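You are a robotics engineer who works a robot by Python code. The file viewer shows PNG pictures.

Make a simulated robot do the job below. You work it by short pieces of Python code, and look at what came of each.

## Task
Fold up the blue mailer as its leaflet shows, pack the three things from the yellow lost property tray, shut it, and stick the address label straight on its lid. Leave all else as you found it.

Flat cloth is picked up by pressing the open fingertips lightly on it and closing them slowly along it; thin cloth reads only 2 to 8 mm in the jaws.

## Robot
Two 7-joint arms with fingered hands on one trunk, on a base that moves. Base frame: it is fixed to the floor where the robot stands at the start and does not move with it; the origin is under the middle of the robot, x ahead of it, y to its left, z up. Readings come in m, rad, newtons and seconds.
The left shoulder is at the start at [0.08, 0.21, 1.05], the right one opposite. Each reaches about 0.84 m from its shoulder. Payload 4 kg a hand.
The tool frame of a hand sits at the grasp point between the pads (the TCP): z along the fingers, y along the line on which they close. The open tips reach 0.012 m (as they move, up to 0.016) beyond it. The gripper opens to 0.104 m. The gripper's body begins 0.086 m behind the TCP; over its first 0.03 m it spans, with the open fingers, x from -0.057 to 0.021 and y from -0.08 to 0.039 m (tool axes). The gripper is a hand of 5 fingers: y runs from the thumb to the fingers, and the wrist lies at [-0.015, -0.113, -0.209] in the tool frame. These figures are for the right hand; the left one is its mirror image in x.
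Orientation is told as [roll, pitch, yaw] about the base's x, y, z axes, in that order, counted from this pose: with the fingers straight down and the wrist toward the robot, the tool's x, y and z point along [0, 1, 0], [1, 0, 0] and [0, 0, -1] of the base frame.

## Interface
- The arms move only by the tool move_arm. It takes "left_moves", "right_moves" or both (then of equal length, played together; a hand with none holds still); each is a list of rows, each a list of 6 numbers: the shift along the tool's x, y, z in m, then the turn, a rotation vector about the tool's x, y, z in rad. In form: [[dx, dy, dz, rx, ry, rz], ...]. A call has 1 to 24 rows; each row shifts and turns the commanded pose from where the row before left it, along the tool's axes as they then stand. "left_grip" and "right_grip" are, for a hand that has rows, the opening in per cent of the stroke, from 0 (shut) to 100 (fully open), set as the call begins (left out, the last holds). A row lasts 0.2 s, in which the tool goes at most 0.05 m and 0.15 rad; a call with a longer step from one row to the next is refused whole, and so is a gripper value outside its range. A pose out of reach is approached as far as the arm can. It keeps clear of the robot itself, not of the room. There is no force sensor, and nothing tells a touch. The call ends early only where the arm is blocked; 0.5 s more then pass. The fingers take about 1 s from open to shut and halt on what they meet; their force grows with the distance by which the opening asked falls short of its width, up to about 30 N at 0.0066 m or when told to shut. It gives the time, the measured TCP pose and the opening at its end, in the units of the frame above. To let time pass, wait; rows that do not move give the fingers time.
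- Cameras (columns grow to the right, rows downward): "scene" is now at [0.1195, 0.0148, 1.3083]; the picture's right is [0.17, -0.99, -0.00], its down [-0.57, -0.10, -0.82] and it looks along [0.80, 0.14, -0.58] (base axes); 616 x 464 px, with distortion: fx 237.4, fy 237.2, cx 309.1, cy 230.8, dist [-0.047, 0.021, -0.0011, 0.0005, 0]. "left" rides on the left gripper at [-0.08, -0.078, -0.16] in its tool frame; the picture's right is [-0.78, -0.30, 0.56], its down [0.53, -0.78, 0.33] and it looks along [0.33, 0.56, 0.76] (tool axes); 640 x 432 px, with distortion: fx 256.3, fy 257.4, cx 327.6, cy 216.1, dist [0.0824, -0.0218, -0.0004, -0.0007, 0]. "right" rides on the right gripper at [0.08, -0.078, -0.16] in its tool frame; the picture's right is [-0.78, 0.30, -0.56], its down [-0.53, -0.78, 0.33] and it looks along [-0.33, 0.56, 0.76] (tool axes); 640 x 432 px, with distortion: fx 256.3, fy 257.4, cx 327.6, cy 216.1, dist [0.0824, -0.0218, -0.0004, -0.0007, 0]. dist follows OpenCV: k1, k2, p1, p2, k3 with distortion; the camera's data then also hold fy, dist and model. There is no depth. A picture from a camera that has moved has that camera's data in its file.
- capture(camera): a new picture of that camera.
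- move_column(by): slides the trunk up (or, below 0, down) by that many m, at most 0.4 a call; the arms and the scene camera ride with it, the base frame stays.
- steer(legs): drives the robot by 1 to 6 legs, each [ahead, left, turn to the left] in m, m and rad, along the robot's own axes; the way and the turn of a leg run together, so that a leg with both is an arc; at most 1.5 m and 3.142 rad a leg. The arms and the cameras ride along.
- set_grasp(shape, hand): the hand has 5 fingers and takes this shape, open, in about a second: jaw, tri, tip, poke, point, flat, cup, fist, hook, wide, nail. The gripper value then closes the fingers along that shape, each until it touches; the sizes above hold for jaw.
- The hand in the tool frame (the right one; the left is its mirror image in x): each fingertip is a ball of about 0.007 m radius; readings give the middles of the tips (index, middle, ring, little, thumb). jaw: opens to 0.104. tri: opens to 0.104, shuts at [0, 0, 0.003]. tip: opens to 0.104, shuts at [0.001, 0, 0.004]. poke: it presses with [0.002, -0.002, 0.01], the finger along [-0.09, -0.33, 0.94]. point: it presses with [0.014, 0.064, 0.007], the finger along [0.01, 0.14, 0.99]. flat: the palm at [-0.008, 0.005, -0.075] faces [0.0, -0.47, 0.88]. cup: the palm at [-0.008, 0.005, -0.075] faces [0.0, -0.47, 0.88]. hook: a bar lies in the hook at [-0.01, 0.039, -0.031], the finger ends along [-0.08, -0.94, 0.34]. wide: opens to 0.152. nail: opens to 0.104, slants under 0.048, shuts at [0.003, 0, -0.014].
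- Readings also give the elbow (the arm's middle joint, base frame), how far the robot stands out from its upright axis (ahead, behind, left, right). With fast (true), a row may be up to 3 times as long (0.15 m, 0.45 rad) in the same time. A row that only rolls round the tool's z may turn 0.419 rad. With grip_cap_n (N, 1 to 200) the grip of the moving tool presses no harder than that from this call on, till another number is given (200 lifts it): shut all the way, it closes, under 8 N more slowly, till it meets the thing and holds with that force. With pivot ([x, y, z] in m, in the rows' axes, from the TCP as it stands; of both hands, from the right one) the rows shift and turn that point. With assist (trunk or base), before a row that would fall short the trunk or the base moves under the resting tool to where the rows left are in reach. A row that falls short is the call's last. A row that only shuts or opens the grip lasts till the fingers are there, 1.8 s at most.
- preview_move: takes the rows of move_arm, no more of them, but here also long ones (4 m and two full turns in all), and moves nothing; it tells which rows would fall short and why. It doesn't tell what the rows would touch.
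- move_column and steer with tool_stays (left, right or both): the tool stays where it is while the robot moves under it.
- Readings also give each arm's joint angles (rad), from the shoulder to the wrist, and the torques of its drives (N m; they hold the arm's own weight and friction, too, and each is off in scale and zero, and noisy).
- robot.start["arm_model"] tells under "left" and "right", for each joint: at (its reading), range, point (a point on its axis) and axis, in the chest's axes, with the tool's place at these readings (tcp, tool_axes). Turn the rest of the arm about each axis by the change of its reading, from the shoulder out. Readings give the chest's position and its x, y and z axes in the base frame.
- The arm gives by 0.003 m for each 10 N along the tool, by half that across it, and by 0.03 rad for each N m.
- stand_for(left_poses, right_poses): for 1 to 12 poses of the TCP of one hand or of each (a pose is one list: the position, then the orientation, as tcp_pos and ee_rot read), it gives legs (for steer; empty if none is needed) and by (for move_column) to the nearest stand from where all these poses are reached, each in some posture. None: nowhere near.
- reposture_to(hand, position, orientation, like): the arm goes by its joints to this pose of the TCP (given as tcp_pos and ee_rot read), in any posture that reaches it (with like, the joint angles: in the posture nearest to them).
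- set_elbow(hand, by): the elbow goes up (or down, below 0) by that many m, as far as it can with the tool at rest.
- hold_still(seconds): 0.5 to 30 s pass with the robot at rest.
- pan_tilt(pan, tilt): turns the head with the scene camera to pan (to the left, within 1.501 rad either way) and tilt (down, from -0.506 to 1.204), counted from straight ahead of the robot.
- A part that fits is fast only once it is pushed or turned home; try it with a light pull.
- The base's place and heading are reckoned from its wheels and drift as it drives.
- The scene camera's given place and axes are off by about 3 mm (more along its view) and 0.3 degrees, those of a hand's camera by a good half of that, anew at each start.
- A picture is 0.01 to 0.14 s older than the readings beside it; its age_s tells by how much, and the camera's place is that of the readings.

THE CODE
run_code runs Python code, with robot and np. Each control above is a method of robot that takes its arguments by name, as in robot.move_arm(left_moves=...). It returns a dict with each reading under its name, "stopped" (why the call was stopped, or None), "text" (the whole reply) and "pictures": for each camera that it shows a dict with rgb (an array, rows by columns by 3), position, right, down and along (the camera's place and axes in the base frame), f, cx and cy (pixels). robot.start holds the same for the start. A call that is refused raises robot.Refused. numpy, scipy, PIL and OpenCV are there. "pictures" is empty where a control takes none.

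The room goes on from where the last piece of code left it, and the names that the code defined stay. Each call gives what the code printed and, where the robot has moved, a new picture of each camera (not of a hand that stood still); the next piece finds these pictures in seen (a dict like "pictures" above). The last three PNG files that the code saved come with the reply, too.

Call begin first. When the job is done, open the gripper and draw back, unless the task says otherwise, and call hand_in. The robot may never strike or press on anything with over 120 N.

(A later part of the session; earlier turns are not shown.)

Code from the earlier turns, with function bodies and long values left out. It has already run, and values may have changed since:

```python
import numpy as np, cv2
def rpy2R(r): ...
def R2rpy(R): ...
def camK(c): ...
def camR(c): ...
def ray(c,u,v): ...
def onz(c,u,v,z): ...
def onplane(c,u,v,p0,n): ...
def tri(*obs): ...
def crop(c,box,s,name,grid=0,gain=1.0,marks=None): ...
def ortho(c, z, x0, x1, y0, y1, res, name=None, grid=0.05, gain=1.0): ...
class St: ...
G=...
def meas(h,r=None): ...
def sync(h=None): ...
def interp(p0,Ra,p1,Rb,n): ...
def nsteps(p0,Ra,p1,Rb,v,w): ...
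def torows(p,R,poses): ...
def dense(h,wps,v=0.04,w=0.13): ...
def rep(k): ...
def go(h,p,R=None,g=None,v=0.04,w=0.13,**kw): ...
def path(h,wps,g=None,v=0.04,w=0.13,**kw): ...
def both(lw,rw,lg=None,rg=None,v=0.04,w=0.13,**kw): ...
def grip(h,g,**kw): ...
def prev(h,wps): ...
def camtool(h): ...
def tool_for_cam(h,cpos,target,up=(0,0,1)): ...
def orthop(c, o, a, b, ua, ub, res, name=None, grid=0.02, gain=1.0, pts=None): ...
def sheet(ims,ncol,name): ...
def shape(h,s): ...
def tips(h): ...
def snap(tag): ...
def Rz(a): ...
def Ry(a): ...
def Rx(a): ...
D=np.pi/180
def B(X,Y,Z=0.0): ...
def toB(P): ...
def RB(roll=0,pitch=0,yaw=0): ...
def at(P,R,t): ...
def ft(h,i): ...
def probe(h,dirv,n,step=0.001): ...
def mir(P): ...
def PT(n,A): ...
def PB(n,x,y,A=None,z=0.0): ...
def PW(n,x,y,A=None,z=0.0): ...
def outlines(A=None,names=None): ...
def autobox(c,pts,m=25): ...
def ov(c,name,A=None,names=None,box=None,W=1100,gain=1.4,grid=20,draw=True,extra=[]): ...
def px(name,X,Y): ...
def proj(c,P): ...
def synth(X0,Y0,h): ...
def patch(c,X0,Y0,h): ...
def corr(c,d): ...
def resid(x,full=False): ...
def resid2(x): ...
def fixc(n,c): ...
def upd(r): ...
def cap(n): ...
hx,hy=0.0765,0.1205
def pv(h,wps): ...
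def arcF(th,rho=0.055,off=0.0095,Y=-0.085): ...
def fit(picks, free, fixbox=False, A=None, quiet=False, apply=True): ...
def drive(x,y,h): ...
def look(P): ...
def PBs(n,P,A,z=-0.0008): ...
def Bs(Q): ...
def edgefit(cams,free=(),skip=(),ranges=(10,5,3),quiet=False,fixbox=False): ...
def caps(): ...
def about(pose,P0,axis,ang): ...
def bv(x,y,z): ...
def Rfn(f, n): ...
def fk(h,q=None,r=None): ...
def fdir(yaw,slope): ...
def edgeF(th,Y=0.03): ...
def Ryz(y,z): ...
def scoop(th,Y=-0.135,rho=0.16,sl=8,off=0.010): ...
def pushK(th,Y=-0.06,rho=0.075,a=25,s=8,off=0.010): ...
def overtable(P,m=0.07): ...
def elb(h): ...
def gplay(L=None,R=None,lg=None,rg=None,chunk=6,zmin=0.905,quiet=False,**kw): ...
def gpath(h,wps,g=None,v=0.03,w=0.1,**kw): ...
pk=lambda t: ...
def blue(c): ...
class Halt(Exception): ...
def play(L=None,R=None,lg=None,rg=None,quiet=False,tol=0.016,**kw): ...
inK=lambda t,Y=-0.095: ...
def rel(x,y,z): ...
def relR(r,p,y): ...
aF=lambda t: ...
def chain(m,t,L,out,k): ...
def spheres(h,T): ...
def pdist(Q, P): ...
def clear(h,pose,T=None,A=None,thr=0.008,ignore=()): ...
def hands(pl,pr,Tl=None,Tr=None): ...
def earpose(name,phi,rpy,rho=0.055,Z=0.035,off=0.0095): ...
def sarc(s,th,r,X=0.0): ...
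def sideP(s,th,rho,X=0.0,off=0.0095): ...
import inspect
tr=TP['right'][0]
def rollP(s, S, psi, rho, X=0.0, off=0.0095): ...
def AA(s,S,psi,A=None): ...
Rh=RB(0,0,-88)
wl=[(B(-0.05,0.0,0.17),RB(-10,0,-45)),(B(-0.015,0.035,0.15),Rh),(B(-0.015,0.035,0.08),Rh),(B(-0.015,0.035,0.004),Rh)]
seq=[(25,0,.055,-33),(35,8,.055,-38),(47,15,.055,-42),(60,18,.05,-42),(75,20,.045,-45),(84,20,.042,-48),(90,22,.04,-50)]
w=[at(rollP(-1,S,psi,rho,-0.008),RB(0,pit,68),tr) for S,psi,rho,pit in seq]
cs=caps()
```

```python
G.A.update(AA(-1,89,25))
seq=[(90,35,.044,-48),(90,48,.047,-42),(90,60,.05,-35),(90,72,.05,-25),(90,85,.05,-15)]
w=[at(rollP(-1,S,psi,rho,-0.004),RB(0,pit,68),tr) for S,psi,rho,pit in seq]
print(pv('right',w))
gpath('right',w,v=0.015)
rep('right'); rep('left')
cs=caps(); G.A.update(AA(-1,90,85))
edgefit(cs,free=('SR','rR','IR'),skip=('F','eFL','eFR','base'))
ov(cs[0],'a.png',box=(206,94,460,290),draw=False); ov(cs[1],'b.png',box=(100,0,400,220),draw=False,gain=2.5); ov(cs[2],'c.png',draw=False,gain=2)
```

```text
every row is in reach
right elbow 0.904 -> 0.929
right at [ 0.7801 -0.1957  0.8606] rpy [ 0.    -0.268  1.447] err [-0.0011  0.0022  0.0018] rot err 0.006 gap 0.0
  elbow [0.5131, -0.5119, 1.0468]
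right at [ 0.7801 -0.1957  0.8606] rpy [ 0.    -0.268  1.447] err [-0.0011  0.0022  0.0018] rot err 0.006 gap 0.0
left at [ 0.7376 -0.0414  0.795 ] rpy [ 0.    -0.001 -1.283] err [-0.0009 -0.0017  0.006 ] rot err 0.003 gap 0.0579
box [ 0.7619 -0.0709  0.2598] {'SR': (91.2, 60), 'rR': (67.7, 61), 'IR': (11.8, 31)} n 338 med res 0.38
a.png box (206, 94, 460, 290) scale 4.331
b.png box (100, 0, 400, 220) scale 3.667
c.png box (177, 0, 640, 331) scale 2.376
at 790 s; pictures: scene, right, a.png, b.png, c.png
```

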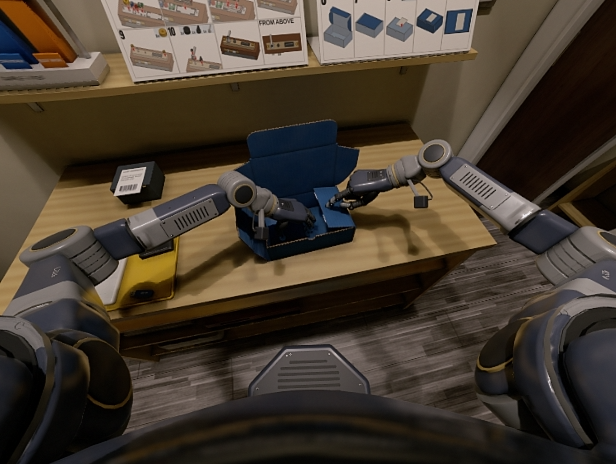

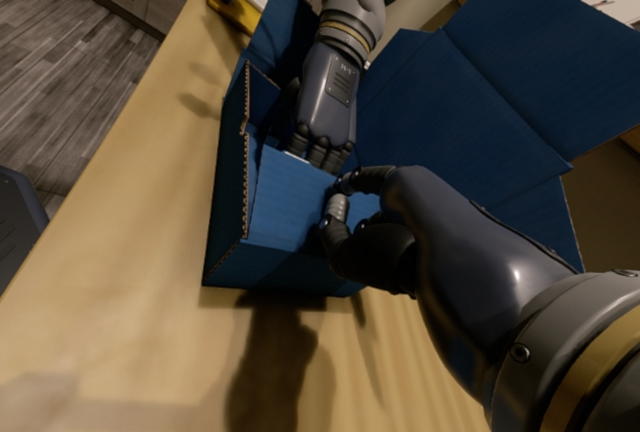

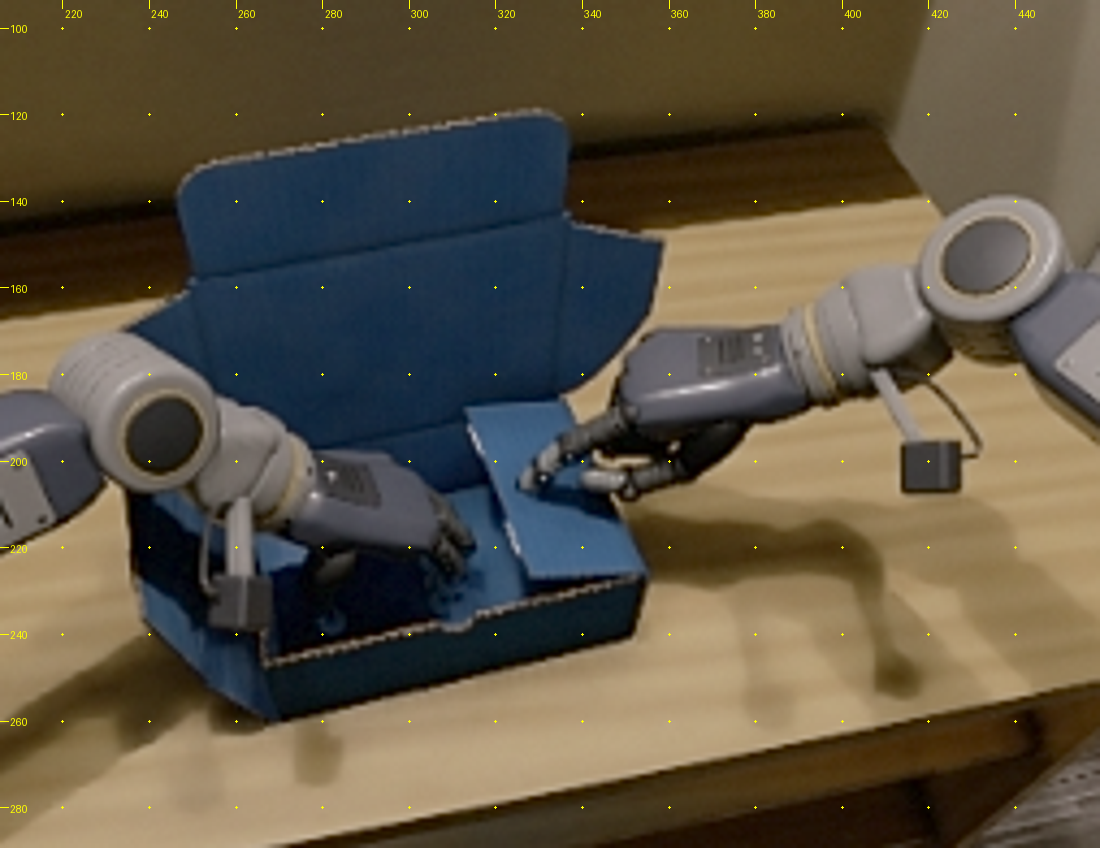

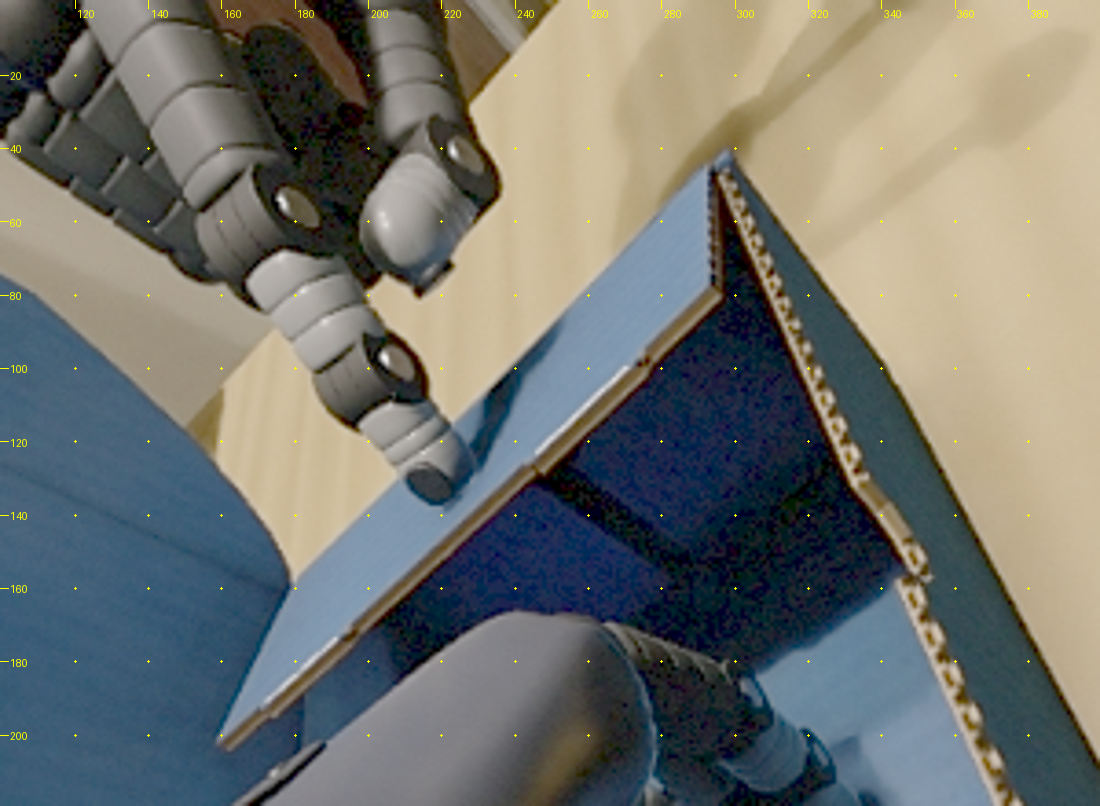

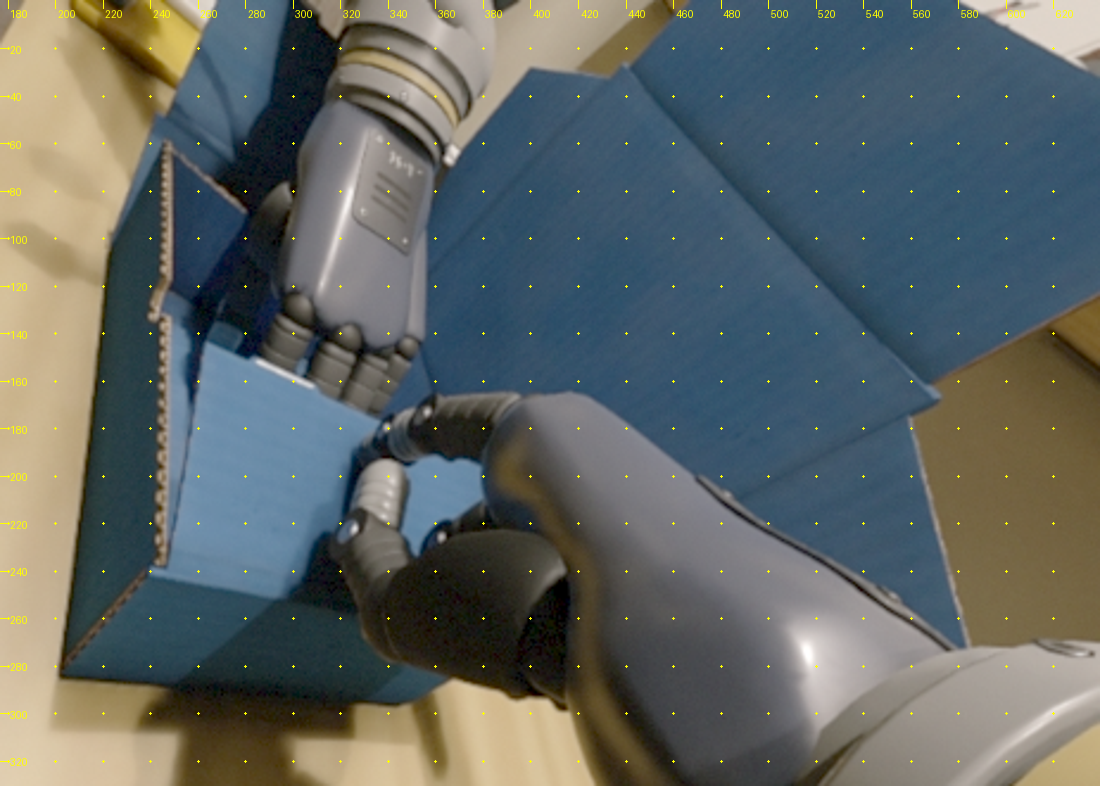

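```python
seq=[(90,95,.053,-8),(90,105,.055,0),(90,115,.056,8),(89,124,.056,14)]
w=[at(rollP(-1,S,psi,rho,-0.004),RB(0,pit,68),tr) for S,psi,rho,pit in seq]
for q,s_ in zip(w,seq): print(clear('right',q,A=AA(-1,s_[0],s_[1])),hands(G.cmd['left'],q))
print(pv('right',w))
gpath('right',w,v=0.012)
rep('right'); rep('left')
cs=caps(); G.A.update(AA(-1,88,118))
edgefit(cs,free=('SR','rR','IR'),skip=('F','eFL','eFR','base'))
ov(cs[0],'a.png',box=(206,94,460,290),draw=False); ov(cs[1],'b.png',box=(100,0,400,220),draw=False,gain=2.5); ov(cs[2],'c.png',draw=False,gain=2)
```

```text
['IR/indextip 0'] middle0/indextip 33
['IR/indextip 0'] middle0/indextip 26
['IR/indextip 0'] middle0/indextip 22
['IR/indextip 0'] middle0/indextip 23
every row is in reach
right at [ 0.7796 -0.1955  0.8539] rpy [0.002 0.239 1.455] err [-0.0008  0.0006  0.0016] rot err 0.010 gap 0.0958
  elbow [0.5851, -0.4725, 1.1409]
right at [ 0.7796 -0.1955  0.8539] rpy [0.002 0.239 1.455] err [-0.0008  0.0006  0.0016] rot err 0.010 gap 0.0958
left at [ 0.7376 -0.0412  0.795 ] rpy [ 0.    -0.002 -1.283] err [-0.0009 -0.0015  0.006 ] rot err 0.004 gap 0.0581
box [ 0.7615 -0.0692  0.256 ] {'SR': (90.3, 15), 'rR': (244.1, 1), 'IR': (54.4, 0)} n 127 med res 0.25
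a.png box (206, 94, 460, 290) scale 4.331
b.png box (100, 0, 400, 220) scale 3.667
c.png box (199, 0, 640, 428) scale 2.056
at 792 s; pictures: scene, right, a.png, b.png, c.png
```

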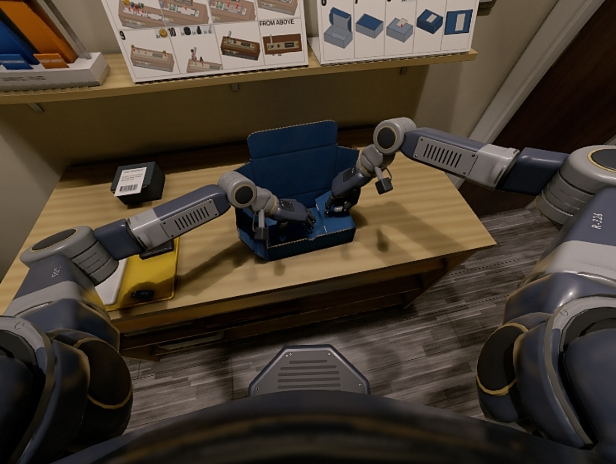

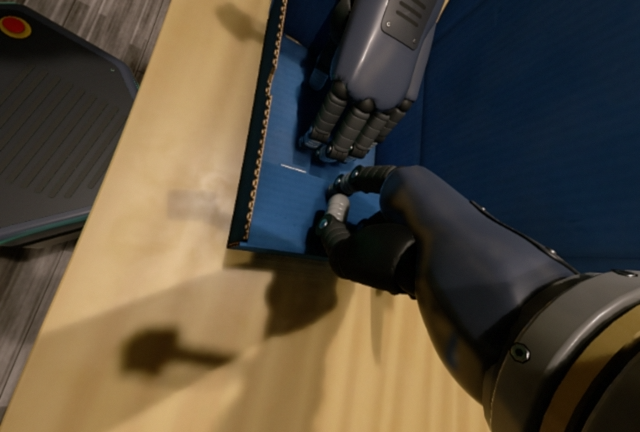

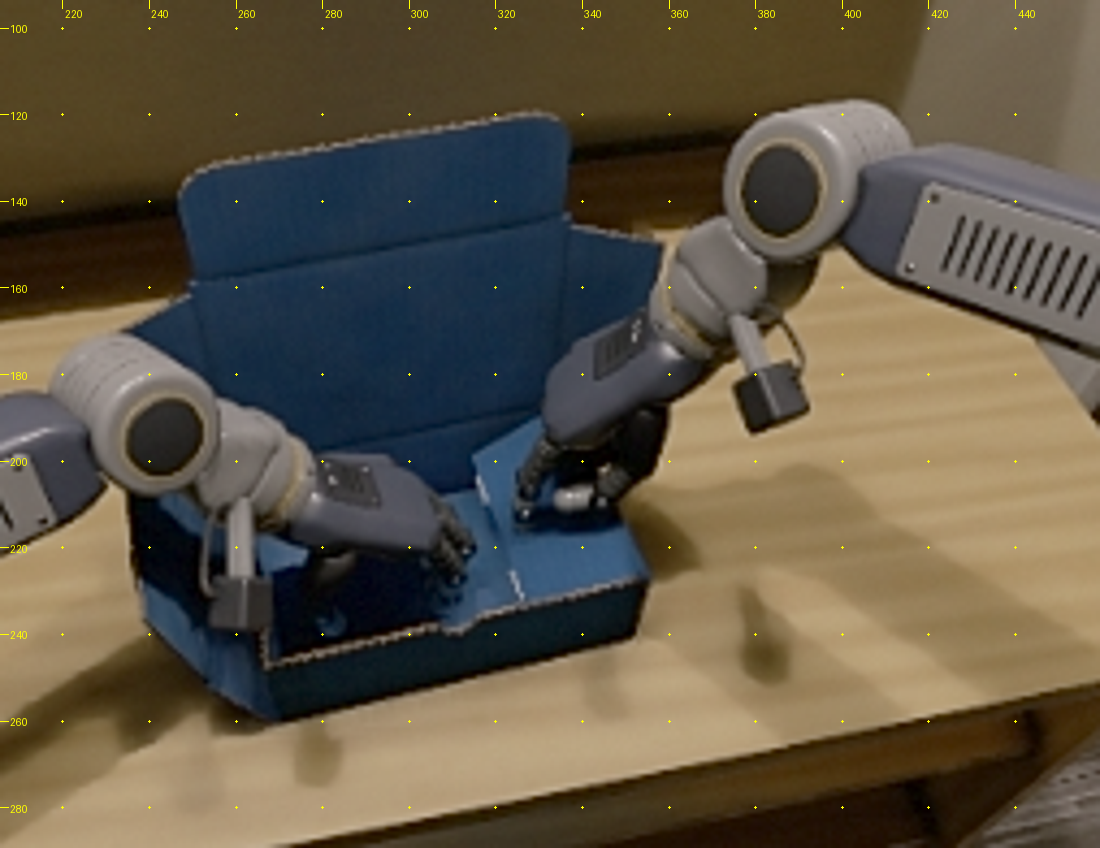

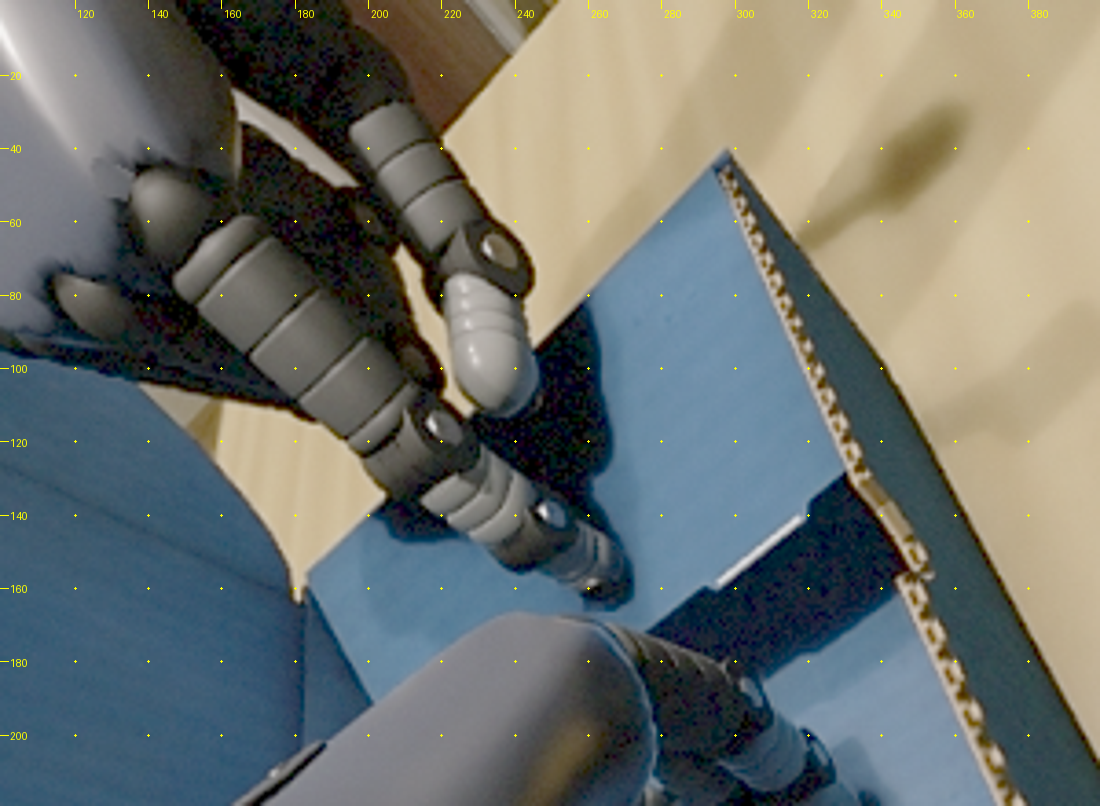

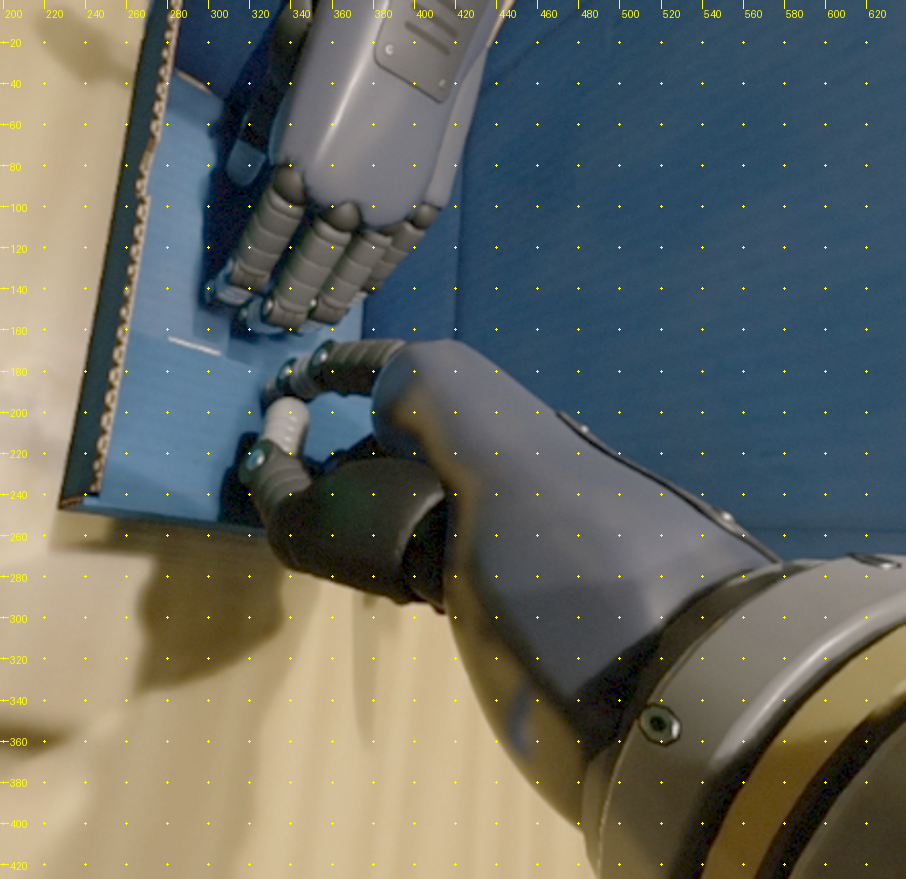

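```python
G.box=[0.7619,-0.0703,0.2595]; G.A.update(AA(-1,90,120))
robot.hold_still(seconds=10)
seq=[(90,110,.056,8),(88,95,.056,0),(84,80,.056,-8),(80,62,.056,-15)]
w=[at(rollP(-1,S,psi,rho,-0.004),RB(0,pit,68),tr) for S,psi,rho,pit in seq]
w.append(at(B(-0.004,-0.14,0.2),RB(0,-20,80),tr))
gpath('right',w,v=0.02)
shape('right','jaw')
rep('right'); rep('left')
cs=caps(); G.A.update(AA(-1,78,85))
edgefit(cs,free=('SR','rR','IR'),skip=('F','eFL','eFR','base'),ranges=(14,8,4,3))
ov(cs[0],'a.png',box=(206,94,460,290)); ov(cs[1],'b.png',box=(100,0,400,220),gain=2.5); ov(cs[2],'c.png',gain=2)
```

```text
right at [ 0.8111 -0.2637  0.9627] rpy [-0.002 -0.35   1.659] err [-0.0014  0.0008  0.0012] rot err 0.003 gap 0.0
  elbow [0.5483, -0.5057, 1.098]
right at [ 0.811  -0.2636  0.9625] rpy [ 0.    -0.35   1.659] err [-0.0015  0.0009  0.001 ] rot err 0.003 gap 0.0969
left at [ 0.7376 -0.0414  0.795 ] rpy [ 0.001 -0.002 -1.283] err [-0.0009 -0.0017  0.006 ] rot err 0.004 gap 0.058
box [ 0.7615 -0.0698  0.2566] {'SR': (69.2, 44), 'rR': (37.1, 53), 'IR': (55.2, 44)} n 353 med res 0.21
a.png box (206, 94, 460, 290) scale 4.331
b.png box (100, 0, 400, 220) scale 3.667
c.png box (152, 54, 481, 319) scale 3.321
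at 807 s; pictures: scene, right, a.png, b.png, c.png
```

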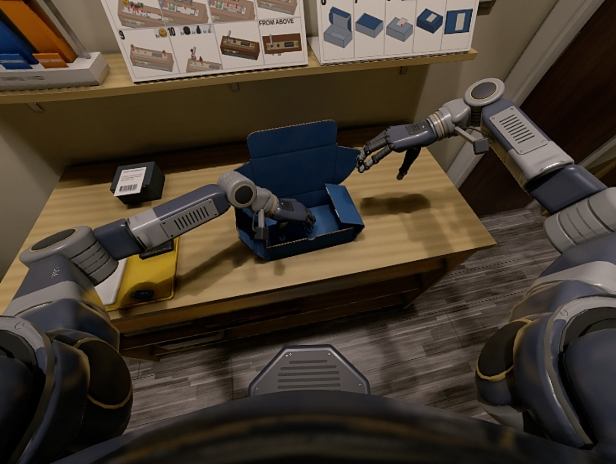

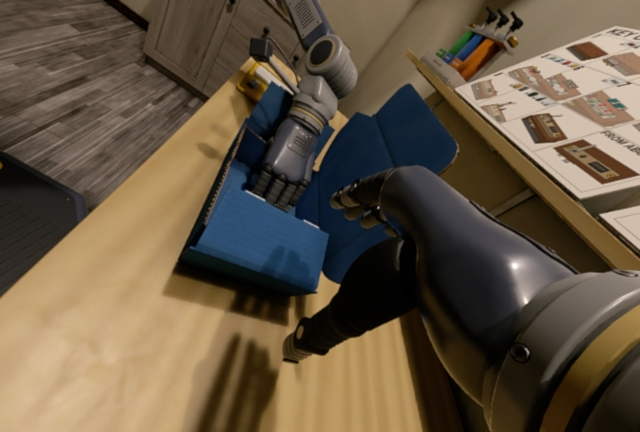

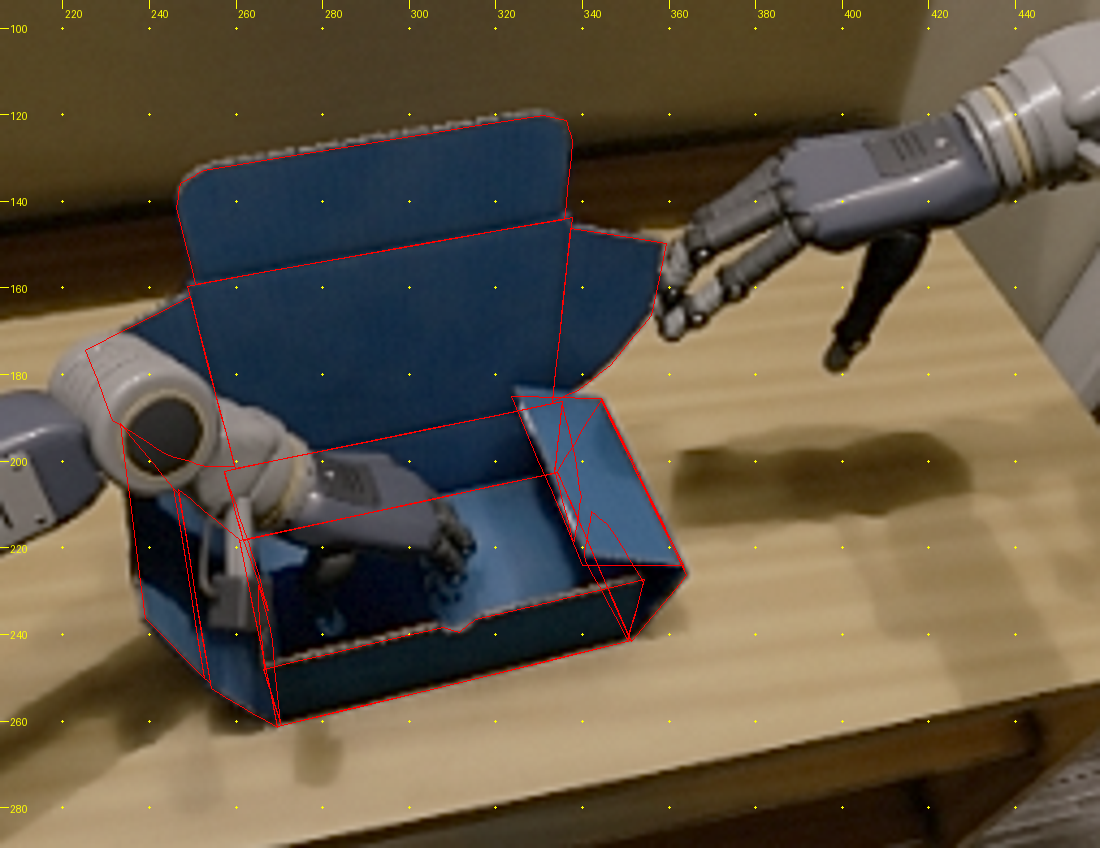

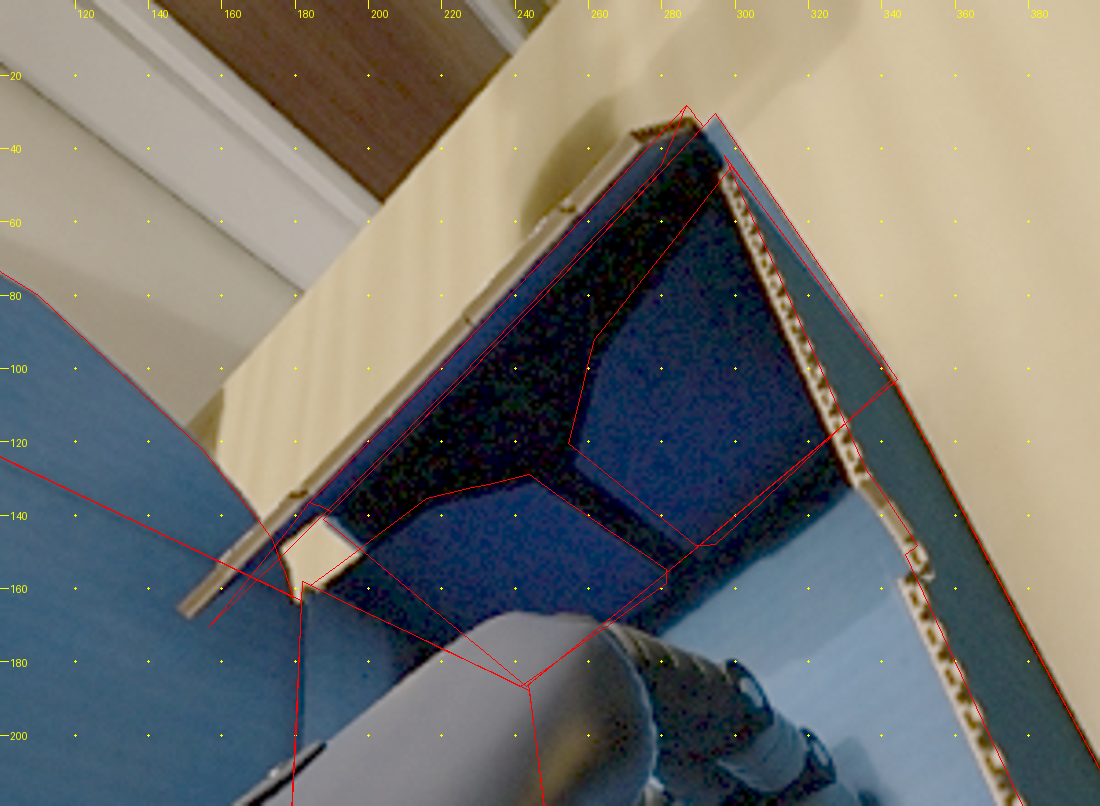

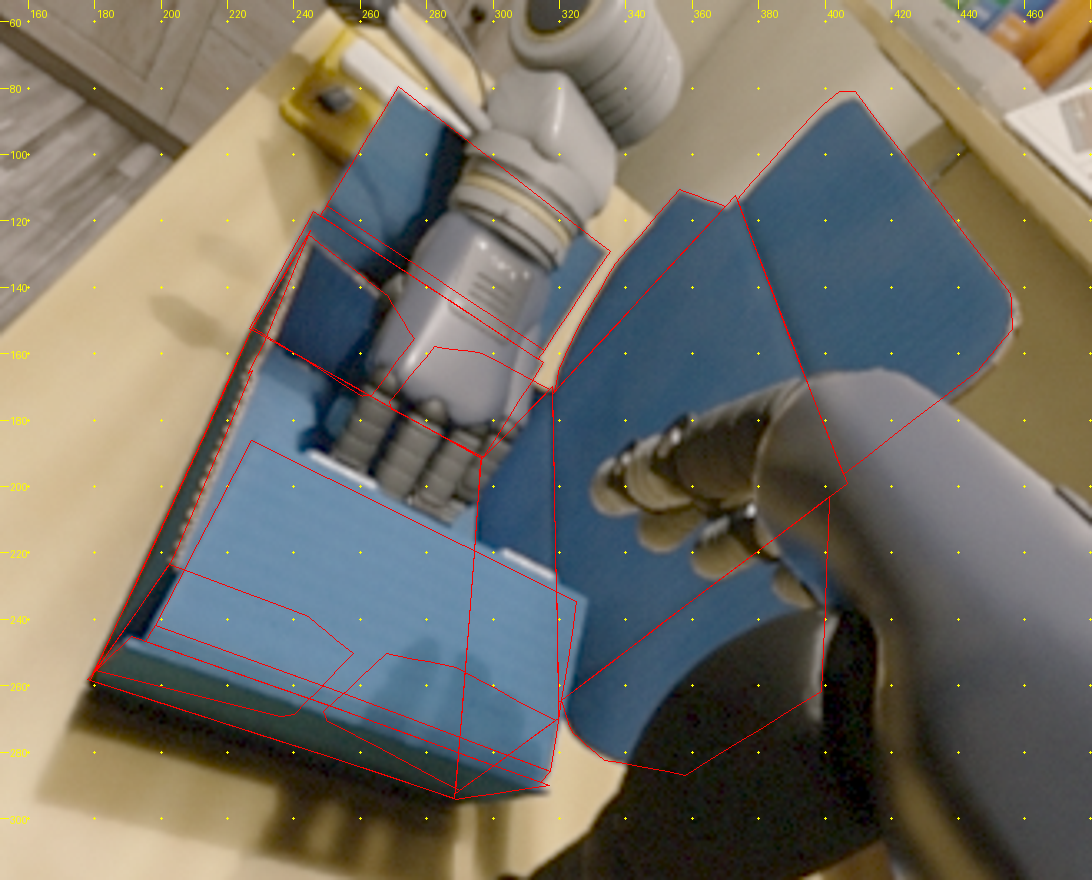

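```python
def jawpose(s,S,psi,rho=0.05,rt=None,X0=-0.008,offT=0.0095,offF=0.0095,yaw=90):
    u=lambda a:np.array([np.cos(a*D),np.sin(a*D)])
    H=np.array([hy,0])+0.0735*u(S)+0.0065*u(S+psi/2)
    F=H+rho*u(S+psi)+offF*u(S+psi-90)
    if rt is None: rt=np.clip(F[1]+0.002,0.026,0.055)
    T=np.array([hy,0])+rt*u(S)+offT*u(S-90)
    d=F-T; sep=np.linalg.norm(d); tilt=np.degrees(np.arctan2(d[1],-d[0]))
    g=np.clip((sep/2-0.0075)/0.052*100,0,100)
    R=RB(0,-tilt,-s*yaw); M=(F+T)/2
    p=B(X0,s*M[0],M[1])-R[:,2]*0.004
    return (p,R),g,tilt
def jawtips(h,g):
    o=np.array([[0.006,0.059,0.003],[-0.011,0.059,0.004],[-0.028,0.06,0],[-0.043,0.057,-0.019],[0,-0.06,0.002]])
    c=np.array([[0.006,0.007,0.004],[-0.011,0.007,0.004],[-0.027,0.008,0],[-0.042,0.01,-0.012],[0,-0.008,0.003]])
    T=c+(o-c)*g/100
    if h=='left': T=T*np.array([-1,1,1])
    return T
seq=[(69,92),(80,92),(90,92),(90,105),(90,118),(90,130),(90,142),(90,153),(90,163),(90,172),(90,180)]
W=[]
for S,psi in seq:
    q,g,t=jawpose(-1,S,psi); W.append(q)
    print(S,psi,'g %.0f tilt %.0f'%(g,t),np.round(toB(q[0]),3),clear('right',q,T=jawtips('right',g),A=AA(-1,S,psi)),hands(G.cmd['left'],q,Tr=jawtips('right',g)))
print(pv('right',W))
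```

```text
69 92 g 54 tilt 47 [-0.008 -0.127  0.077] ['SR/thumbtip 1', 'IR/middletip -1'] middle0/middletip 74
80 92 g 54 tilt 36 [-0.008 -0.113  0.077] ['SR/thumbtip 1', 'IR/middletip -1'] middle0/middletip 55
90 92 g 54 tilt 26 [-0.008 -0.099  0.074] ['SR/thumbtip 1', 'IR/middletip -1'] palm/middle1 38
90 105 g 51 tilt 16 [-0.008 -0.098  0.068] ['SR/thumbtip 0', 'IR/middletip -1'] middle0/middle1 30
90 118 g 47 tilt 6 [-0.008 -0.099  0.062] ['SR/thumbtip 0', 'IR/middletip -1'] middle0/middle1 23
90 130 g 43 tilt -2 [-0.008 -0.1    0.056] ['SR/thumbtip 0', 'rR/thumb2 7', 'IR/middletip -1'] middle0/middle1 18
90 142 g 37 tilt -2 [-0.008 -0.103  0.047] ['SR/thumbtip 0', 'IR/middletip -1'] middle0/middle0 19
90 153 g 31 tilt -2 [-0.008 -0.106  0.04 ] ['SR/thumbtip 0', 'IR/middletip -1'] middle0/middle0 21
90 163 g 24 tilt -3 [-0.008 -0.11   0.034] ['SR/thumbtip 0', 'IR/middletip -1'] middle0/middle0 24
90 172 g 17 tilt -4 [-0.008 -0.114  0.031] ['eKR/middletip 3', 'eFR/indextip 7', 'SR/thumbtip 0', 'IR/middletip -1'] middle0/middle0 27
90 180 g 10 tilt -6 [-0.008 -0.117  0.029] ['eKR/middletip -4', 'eFR/indextip 0', 'SR/thumbtip -0', 'IR/middletip -1'] middle0/middle0 31
every row is in reach
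at 807 s; pictures: scene
```

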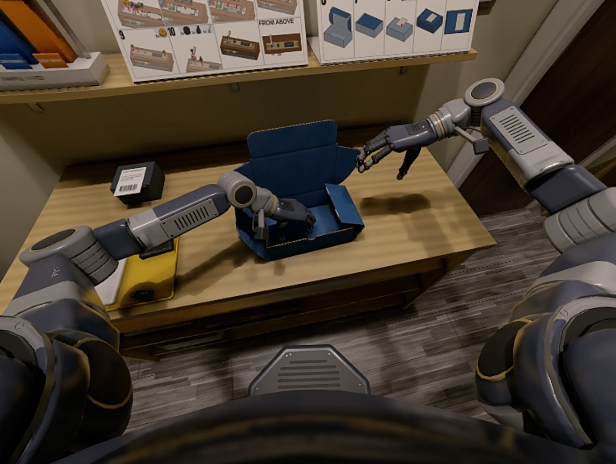

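```python
q,g,t=jawpose(-1,69,92,offT=0.016,offF=0.016)
qb=(q[0]-q[1][:,2]*0.06,q[1])
grip('right',float(g),grip_cap_n=30)
gpath('right',[qb],v=0.03); gpath('right',[q],v=0.02)
print(np.round([toB(t) for t in tips('right')],4))
q,g,t=jawpose(-1,69,92); grip('right',float(g))
gpath('right',[jawpose(-1,S,92)[0] for S in (74,80,85,89)],v=0.012,w=0.08)
print(np.round([toB(t) for t in tips('right')],4))
for psi in (105,118,130):
    q,g,t=jawpose(-1,90,psi); gpath('right',[q],g=float(g),v=0.012,w=0.08)
print(np.round([toB(t) for t in tips('right')],4))
rep('left')
cs=caps(); G.A.update(AA(-1,90,128))
ov(cs[0],'a.png',box=(206,94,460,290)); ov(cs[1],'b.png',box=(100,0,400,220),gain=2.5); ov(cs[2],'c.png',gain=2,draw=False)
```

```text
right at [ 0.811  -0.2636  0.9625] rpy [-0.002 -0.35   1.659] err [-0.0015  0.0009  0.001 ] rot err 0.003 gap 0.0651
right at [ 0.7974 -0.2416  0.9022] rpy [-0.003 -0.855  1.833] err [-0.0012  0.0011  0.0011] rot err 0.007 gap 0.0664
  elbow [0.577, -0.4367, 1.0208]
right at [ 0.7875 -0.1972  0.8633] rpy [-0.001 -0.851  1.833] err [0.0003 0.0019 0.0019] rot err 0.005 gap 0.0664
  elbow [0.5723, -0.4275, 1.0019]
[[-0.0141 -0.1001  0.1085]
 [ 0.0039 -0.1001  0.1073]
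 [ 0.0203 -0.103   0.11  ]
 [ 0.0358 -0.1106  0.1195]
 [-0.0075 -0.1538  0.0484]]
right at [ 0.7875 -0.1974  0.863 ] rpy [-0.001 -0.852  1.833] err [0.0003 0.0017 0.0016] rot err 0.006 gap 0.0566
right at [ 0.7783 -0.1688  0.8579] rpy [-0.002 -0.461  1.834] err [-0.0011  0.0005  0.0006] rot err 0.006 gap 0.0571
  elbow [0.5617, -0.4584, 1.0279]
[[-0.0151 -0.0673  0.0866]
 [ 0.0019 -0.0671  0.0868]
 [ 0.0176 -0.0673  0.0918]
 [ 0.034  -0.0711  0.1029]
 [-0.0086 -0.1316  0.0558]]
right at [ 0.7773 -0.1675  0.853 ] rpy [ 0.001 -0.285  1.829] err [-0.0014 -0.0005  0.0018] rot err 0.007 gap 0.0428
  elbow [0.5687, -0.4686, 1.0496]
right at [ 0.7775 -0.1664  0.8472] rpy [-0.003 -0.106  1.831] err [-0.0013  0.0008  0.0018] rot err 0.004 gap 0.0484
  elbow [0.5792, -0.4627, 1.0735]
right at [ 0.7789 -0.1681  0.8402] rpy [-0.005  0.031  1.831] err [-0.0002  0.0004  0.0008] rot err 0.007 gap 0.0413
  elbow [0.5883, -0.46, 1.0876]
[[-0.0138 -0.0725  0.0522]
 [ 0.0021 -0.0705  0.0526]
 [ 0.0188 -0.0737  0.0565]
 [ 0.0332 -0.072   0.0686]
 [-0.0075 -0.1267  0.055 ]]
left at [ 0.7379 -0.0407  0.7951] rpy [ 0.001 -0.001 -1.283] err [-0.0006 -0.001   0.0061] rot err 0.004 gap 0.0586
a.png box (206, 94, 460, 290) scale 4.331
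b.png box (100, 0, 400, 220) scale 3.667
c.png box (183, 0, 640, 432) scale 2.037
at 818 s; pictures: scene, right, a.png, b.png, c.png
```

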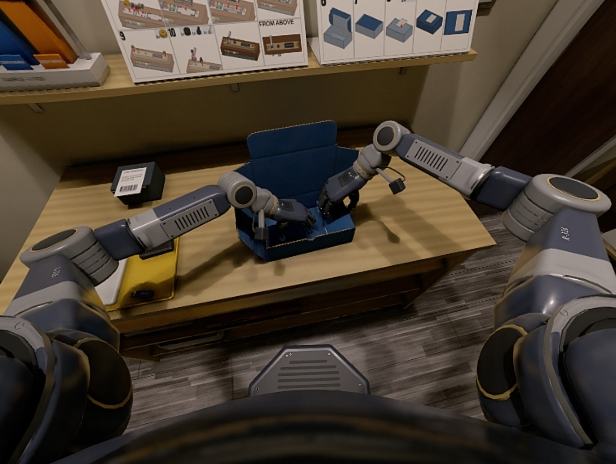

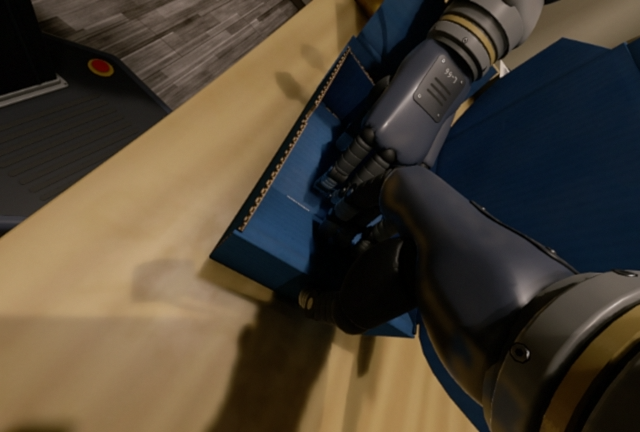

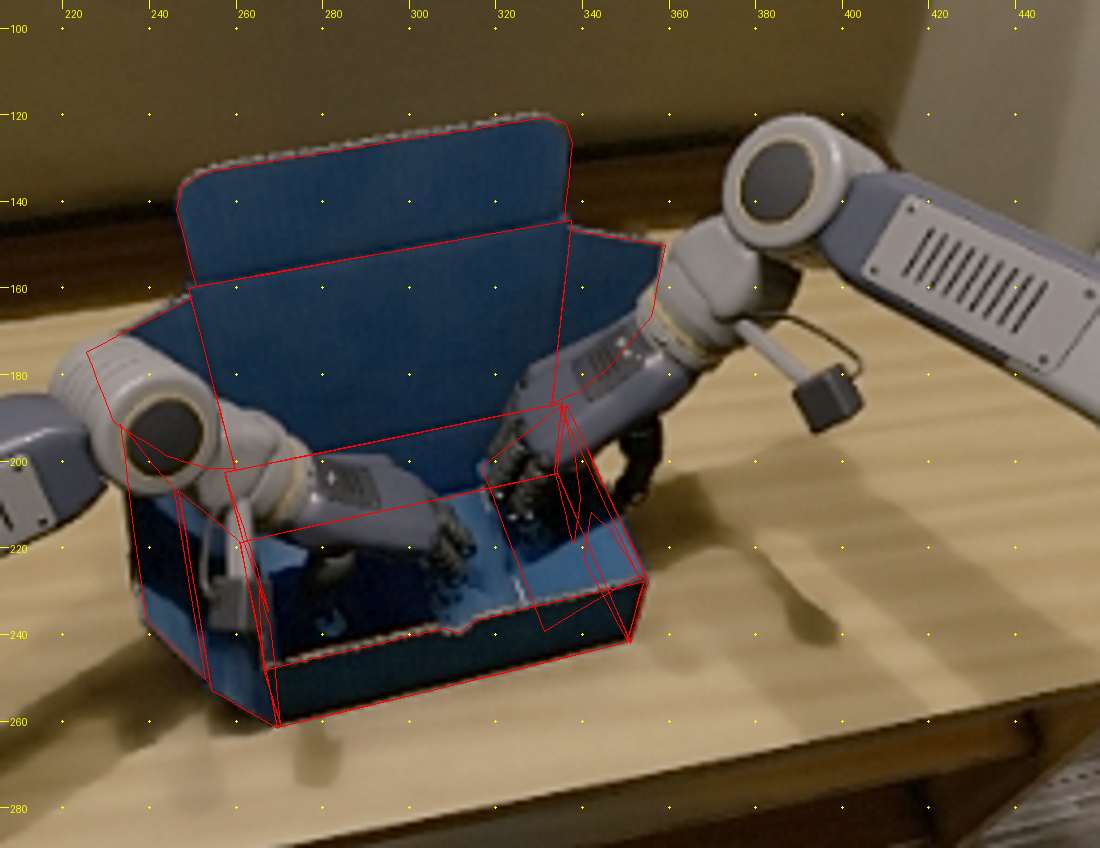

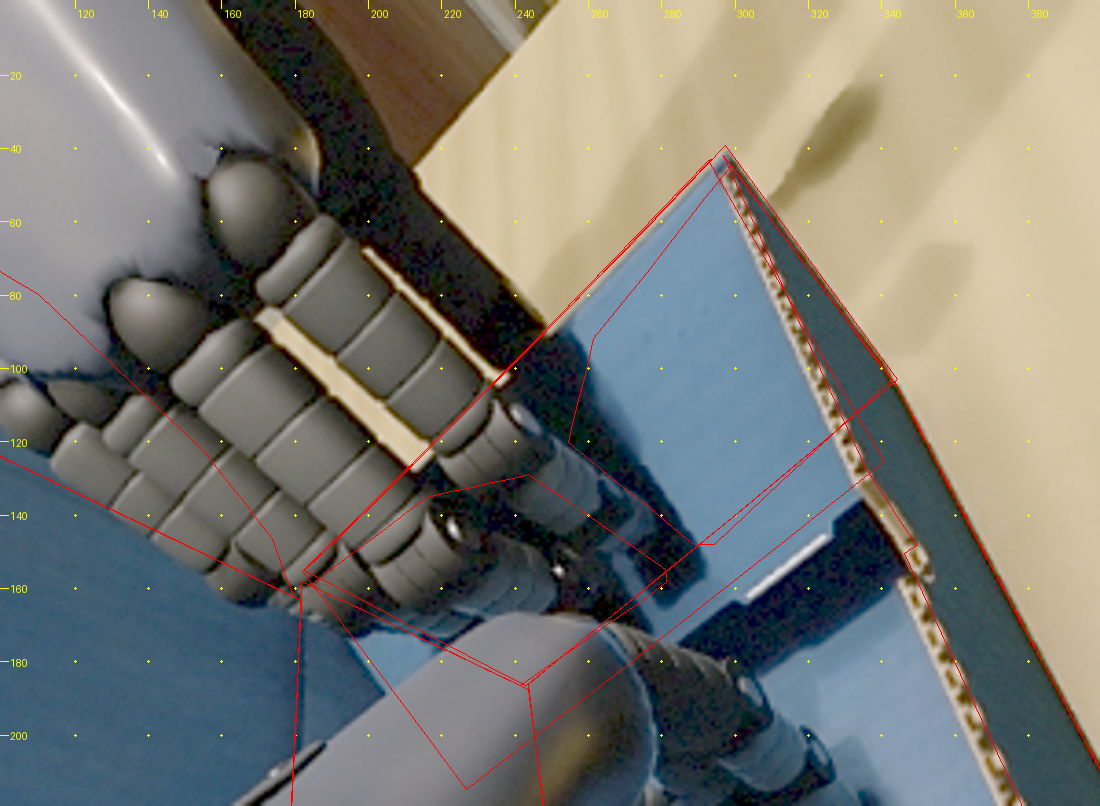

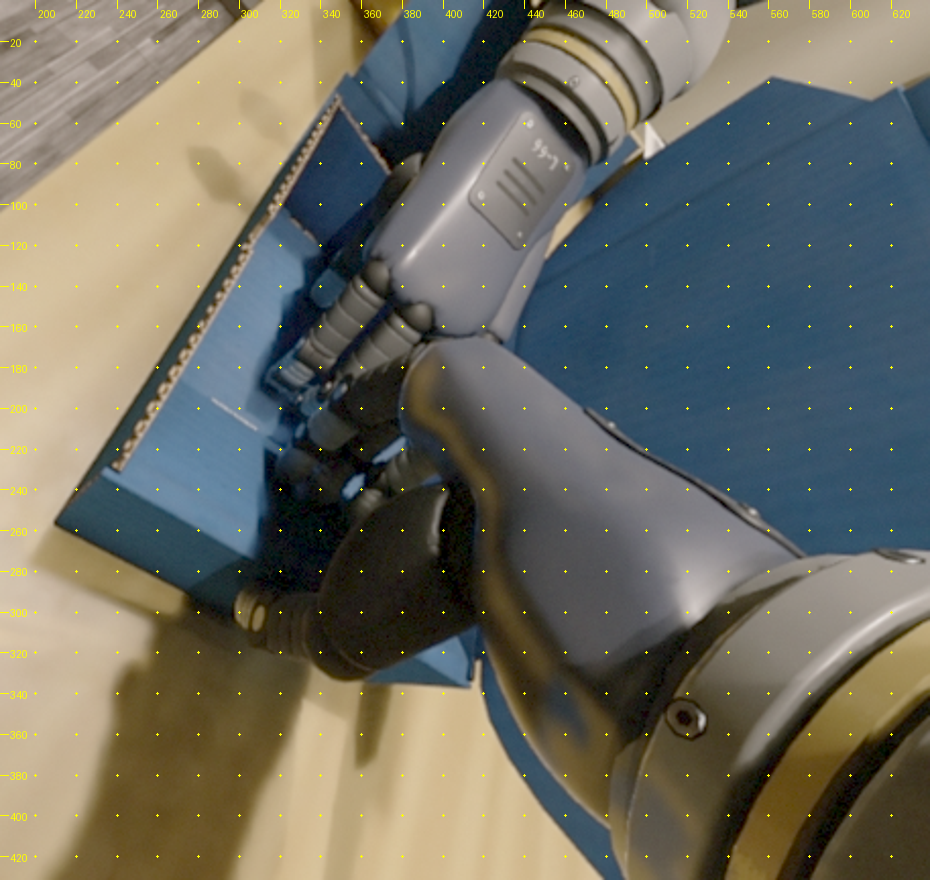

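```python
for psi in (142,153,163):
    q,g,t=jawpose(-1,90,psi,offT=0.009,offF=0.009); gpath('right',[q],g=float(g),v=0.012,w=0.08)
    print(np.round([toB(t) for t in tips('right')],4)[[0,1,4]])
rep('left')
cs=caps(); G.A.update(AA(-1,90,160))
ov(cs[0],'a.png',box=(206,94,460,290)); ov(cs[1],'b.png',box=(100,0,400,220),gain=2.5); ov(cs[2],'c.png',gain=2,draw=False)
```

```text
right at [ 0.7789 -0.1715  0.8326] rpy [-0.004  0.041  1.826] err [-0.001  -0.0002  0.0028] rot err 0.005 gap 0.0363
  elbow [0.5889, -0.4581, 1.0849]
[[-0.0154 -0.08    0.0452]
 [ 0.0025 -0.0788  0.0453]
 [-0.0085 -0.1252  0.0481]]
right at [ 0.7819 -0.1759  0.8243] rpy [-0.002  0.041  1.827] err [ 0.0011 -0.0012  0.0018] rot err 0.003 gap 0.0297
  elbow [0.585, -0.4564, 1.0808]
[[-0.0138 -0.0889  0.037 ]
 [ 0.0036 -0.0882  0.0371]
 [-0.008  -0.1259  0.0396]]
right at [ 0.7824 -0.1788  0.821 ] rpy [-0.001  0.048  1.827] err [ 0.0007 -0.0006  0.0037] rot err 0.004 gap 0.0251
  elbow [0.5848, -0.4553, 1.081]
[[-0.0135 -0.0943  0.035 ]
 [ 0.0044 -0.0932  0.0357]
 [-0.0081 -0.1256  0.0384]]
left at [ 0.7379 -0.0409  0.7951] rpy [ 0.001 -0.001 -1.281] err [-0.0006 -0.0012  0.0061] rot err 0.002 gap 0.0584
a.png box (206, 94, 460, 290) scale 4.331
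b.png box (100, 0, 400, 220) scale 3.667
c.png box (197, 0, 640, 432) scale 2.037
at 821 s; pictures: scene, right, a.png, b.png, c.png
```

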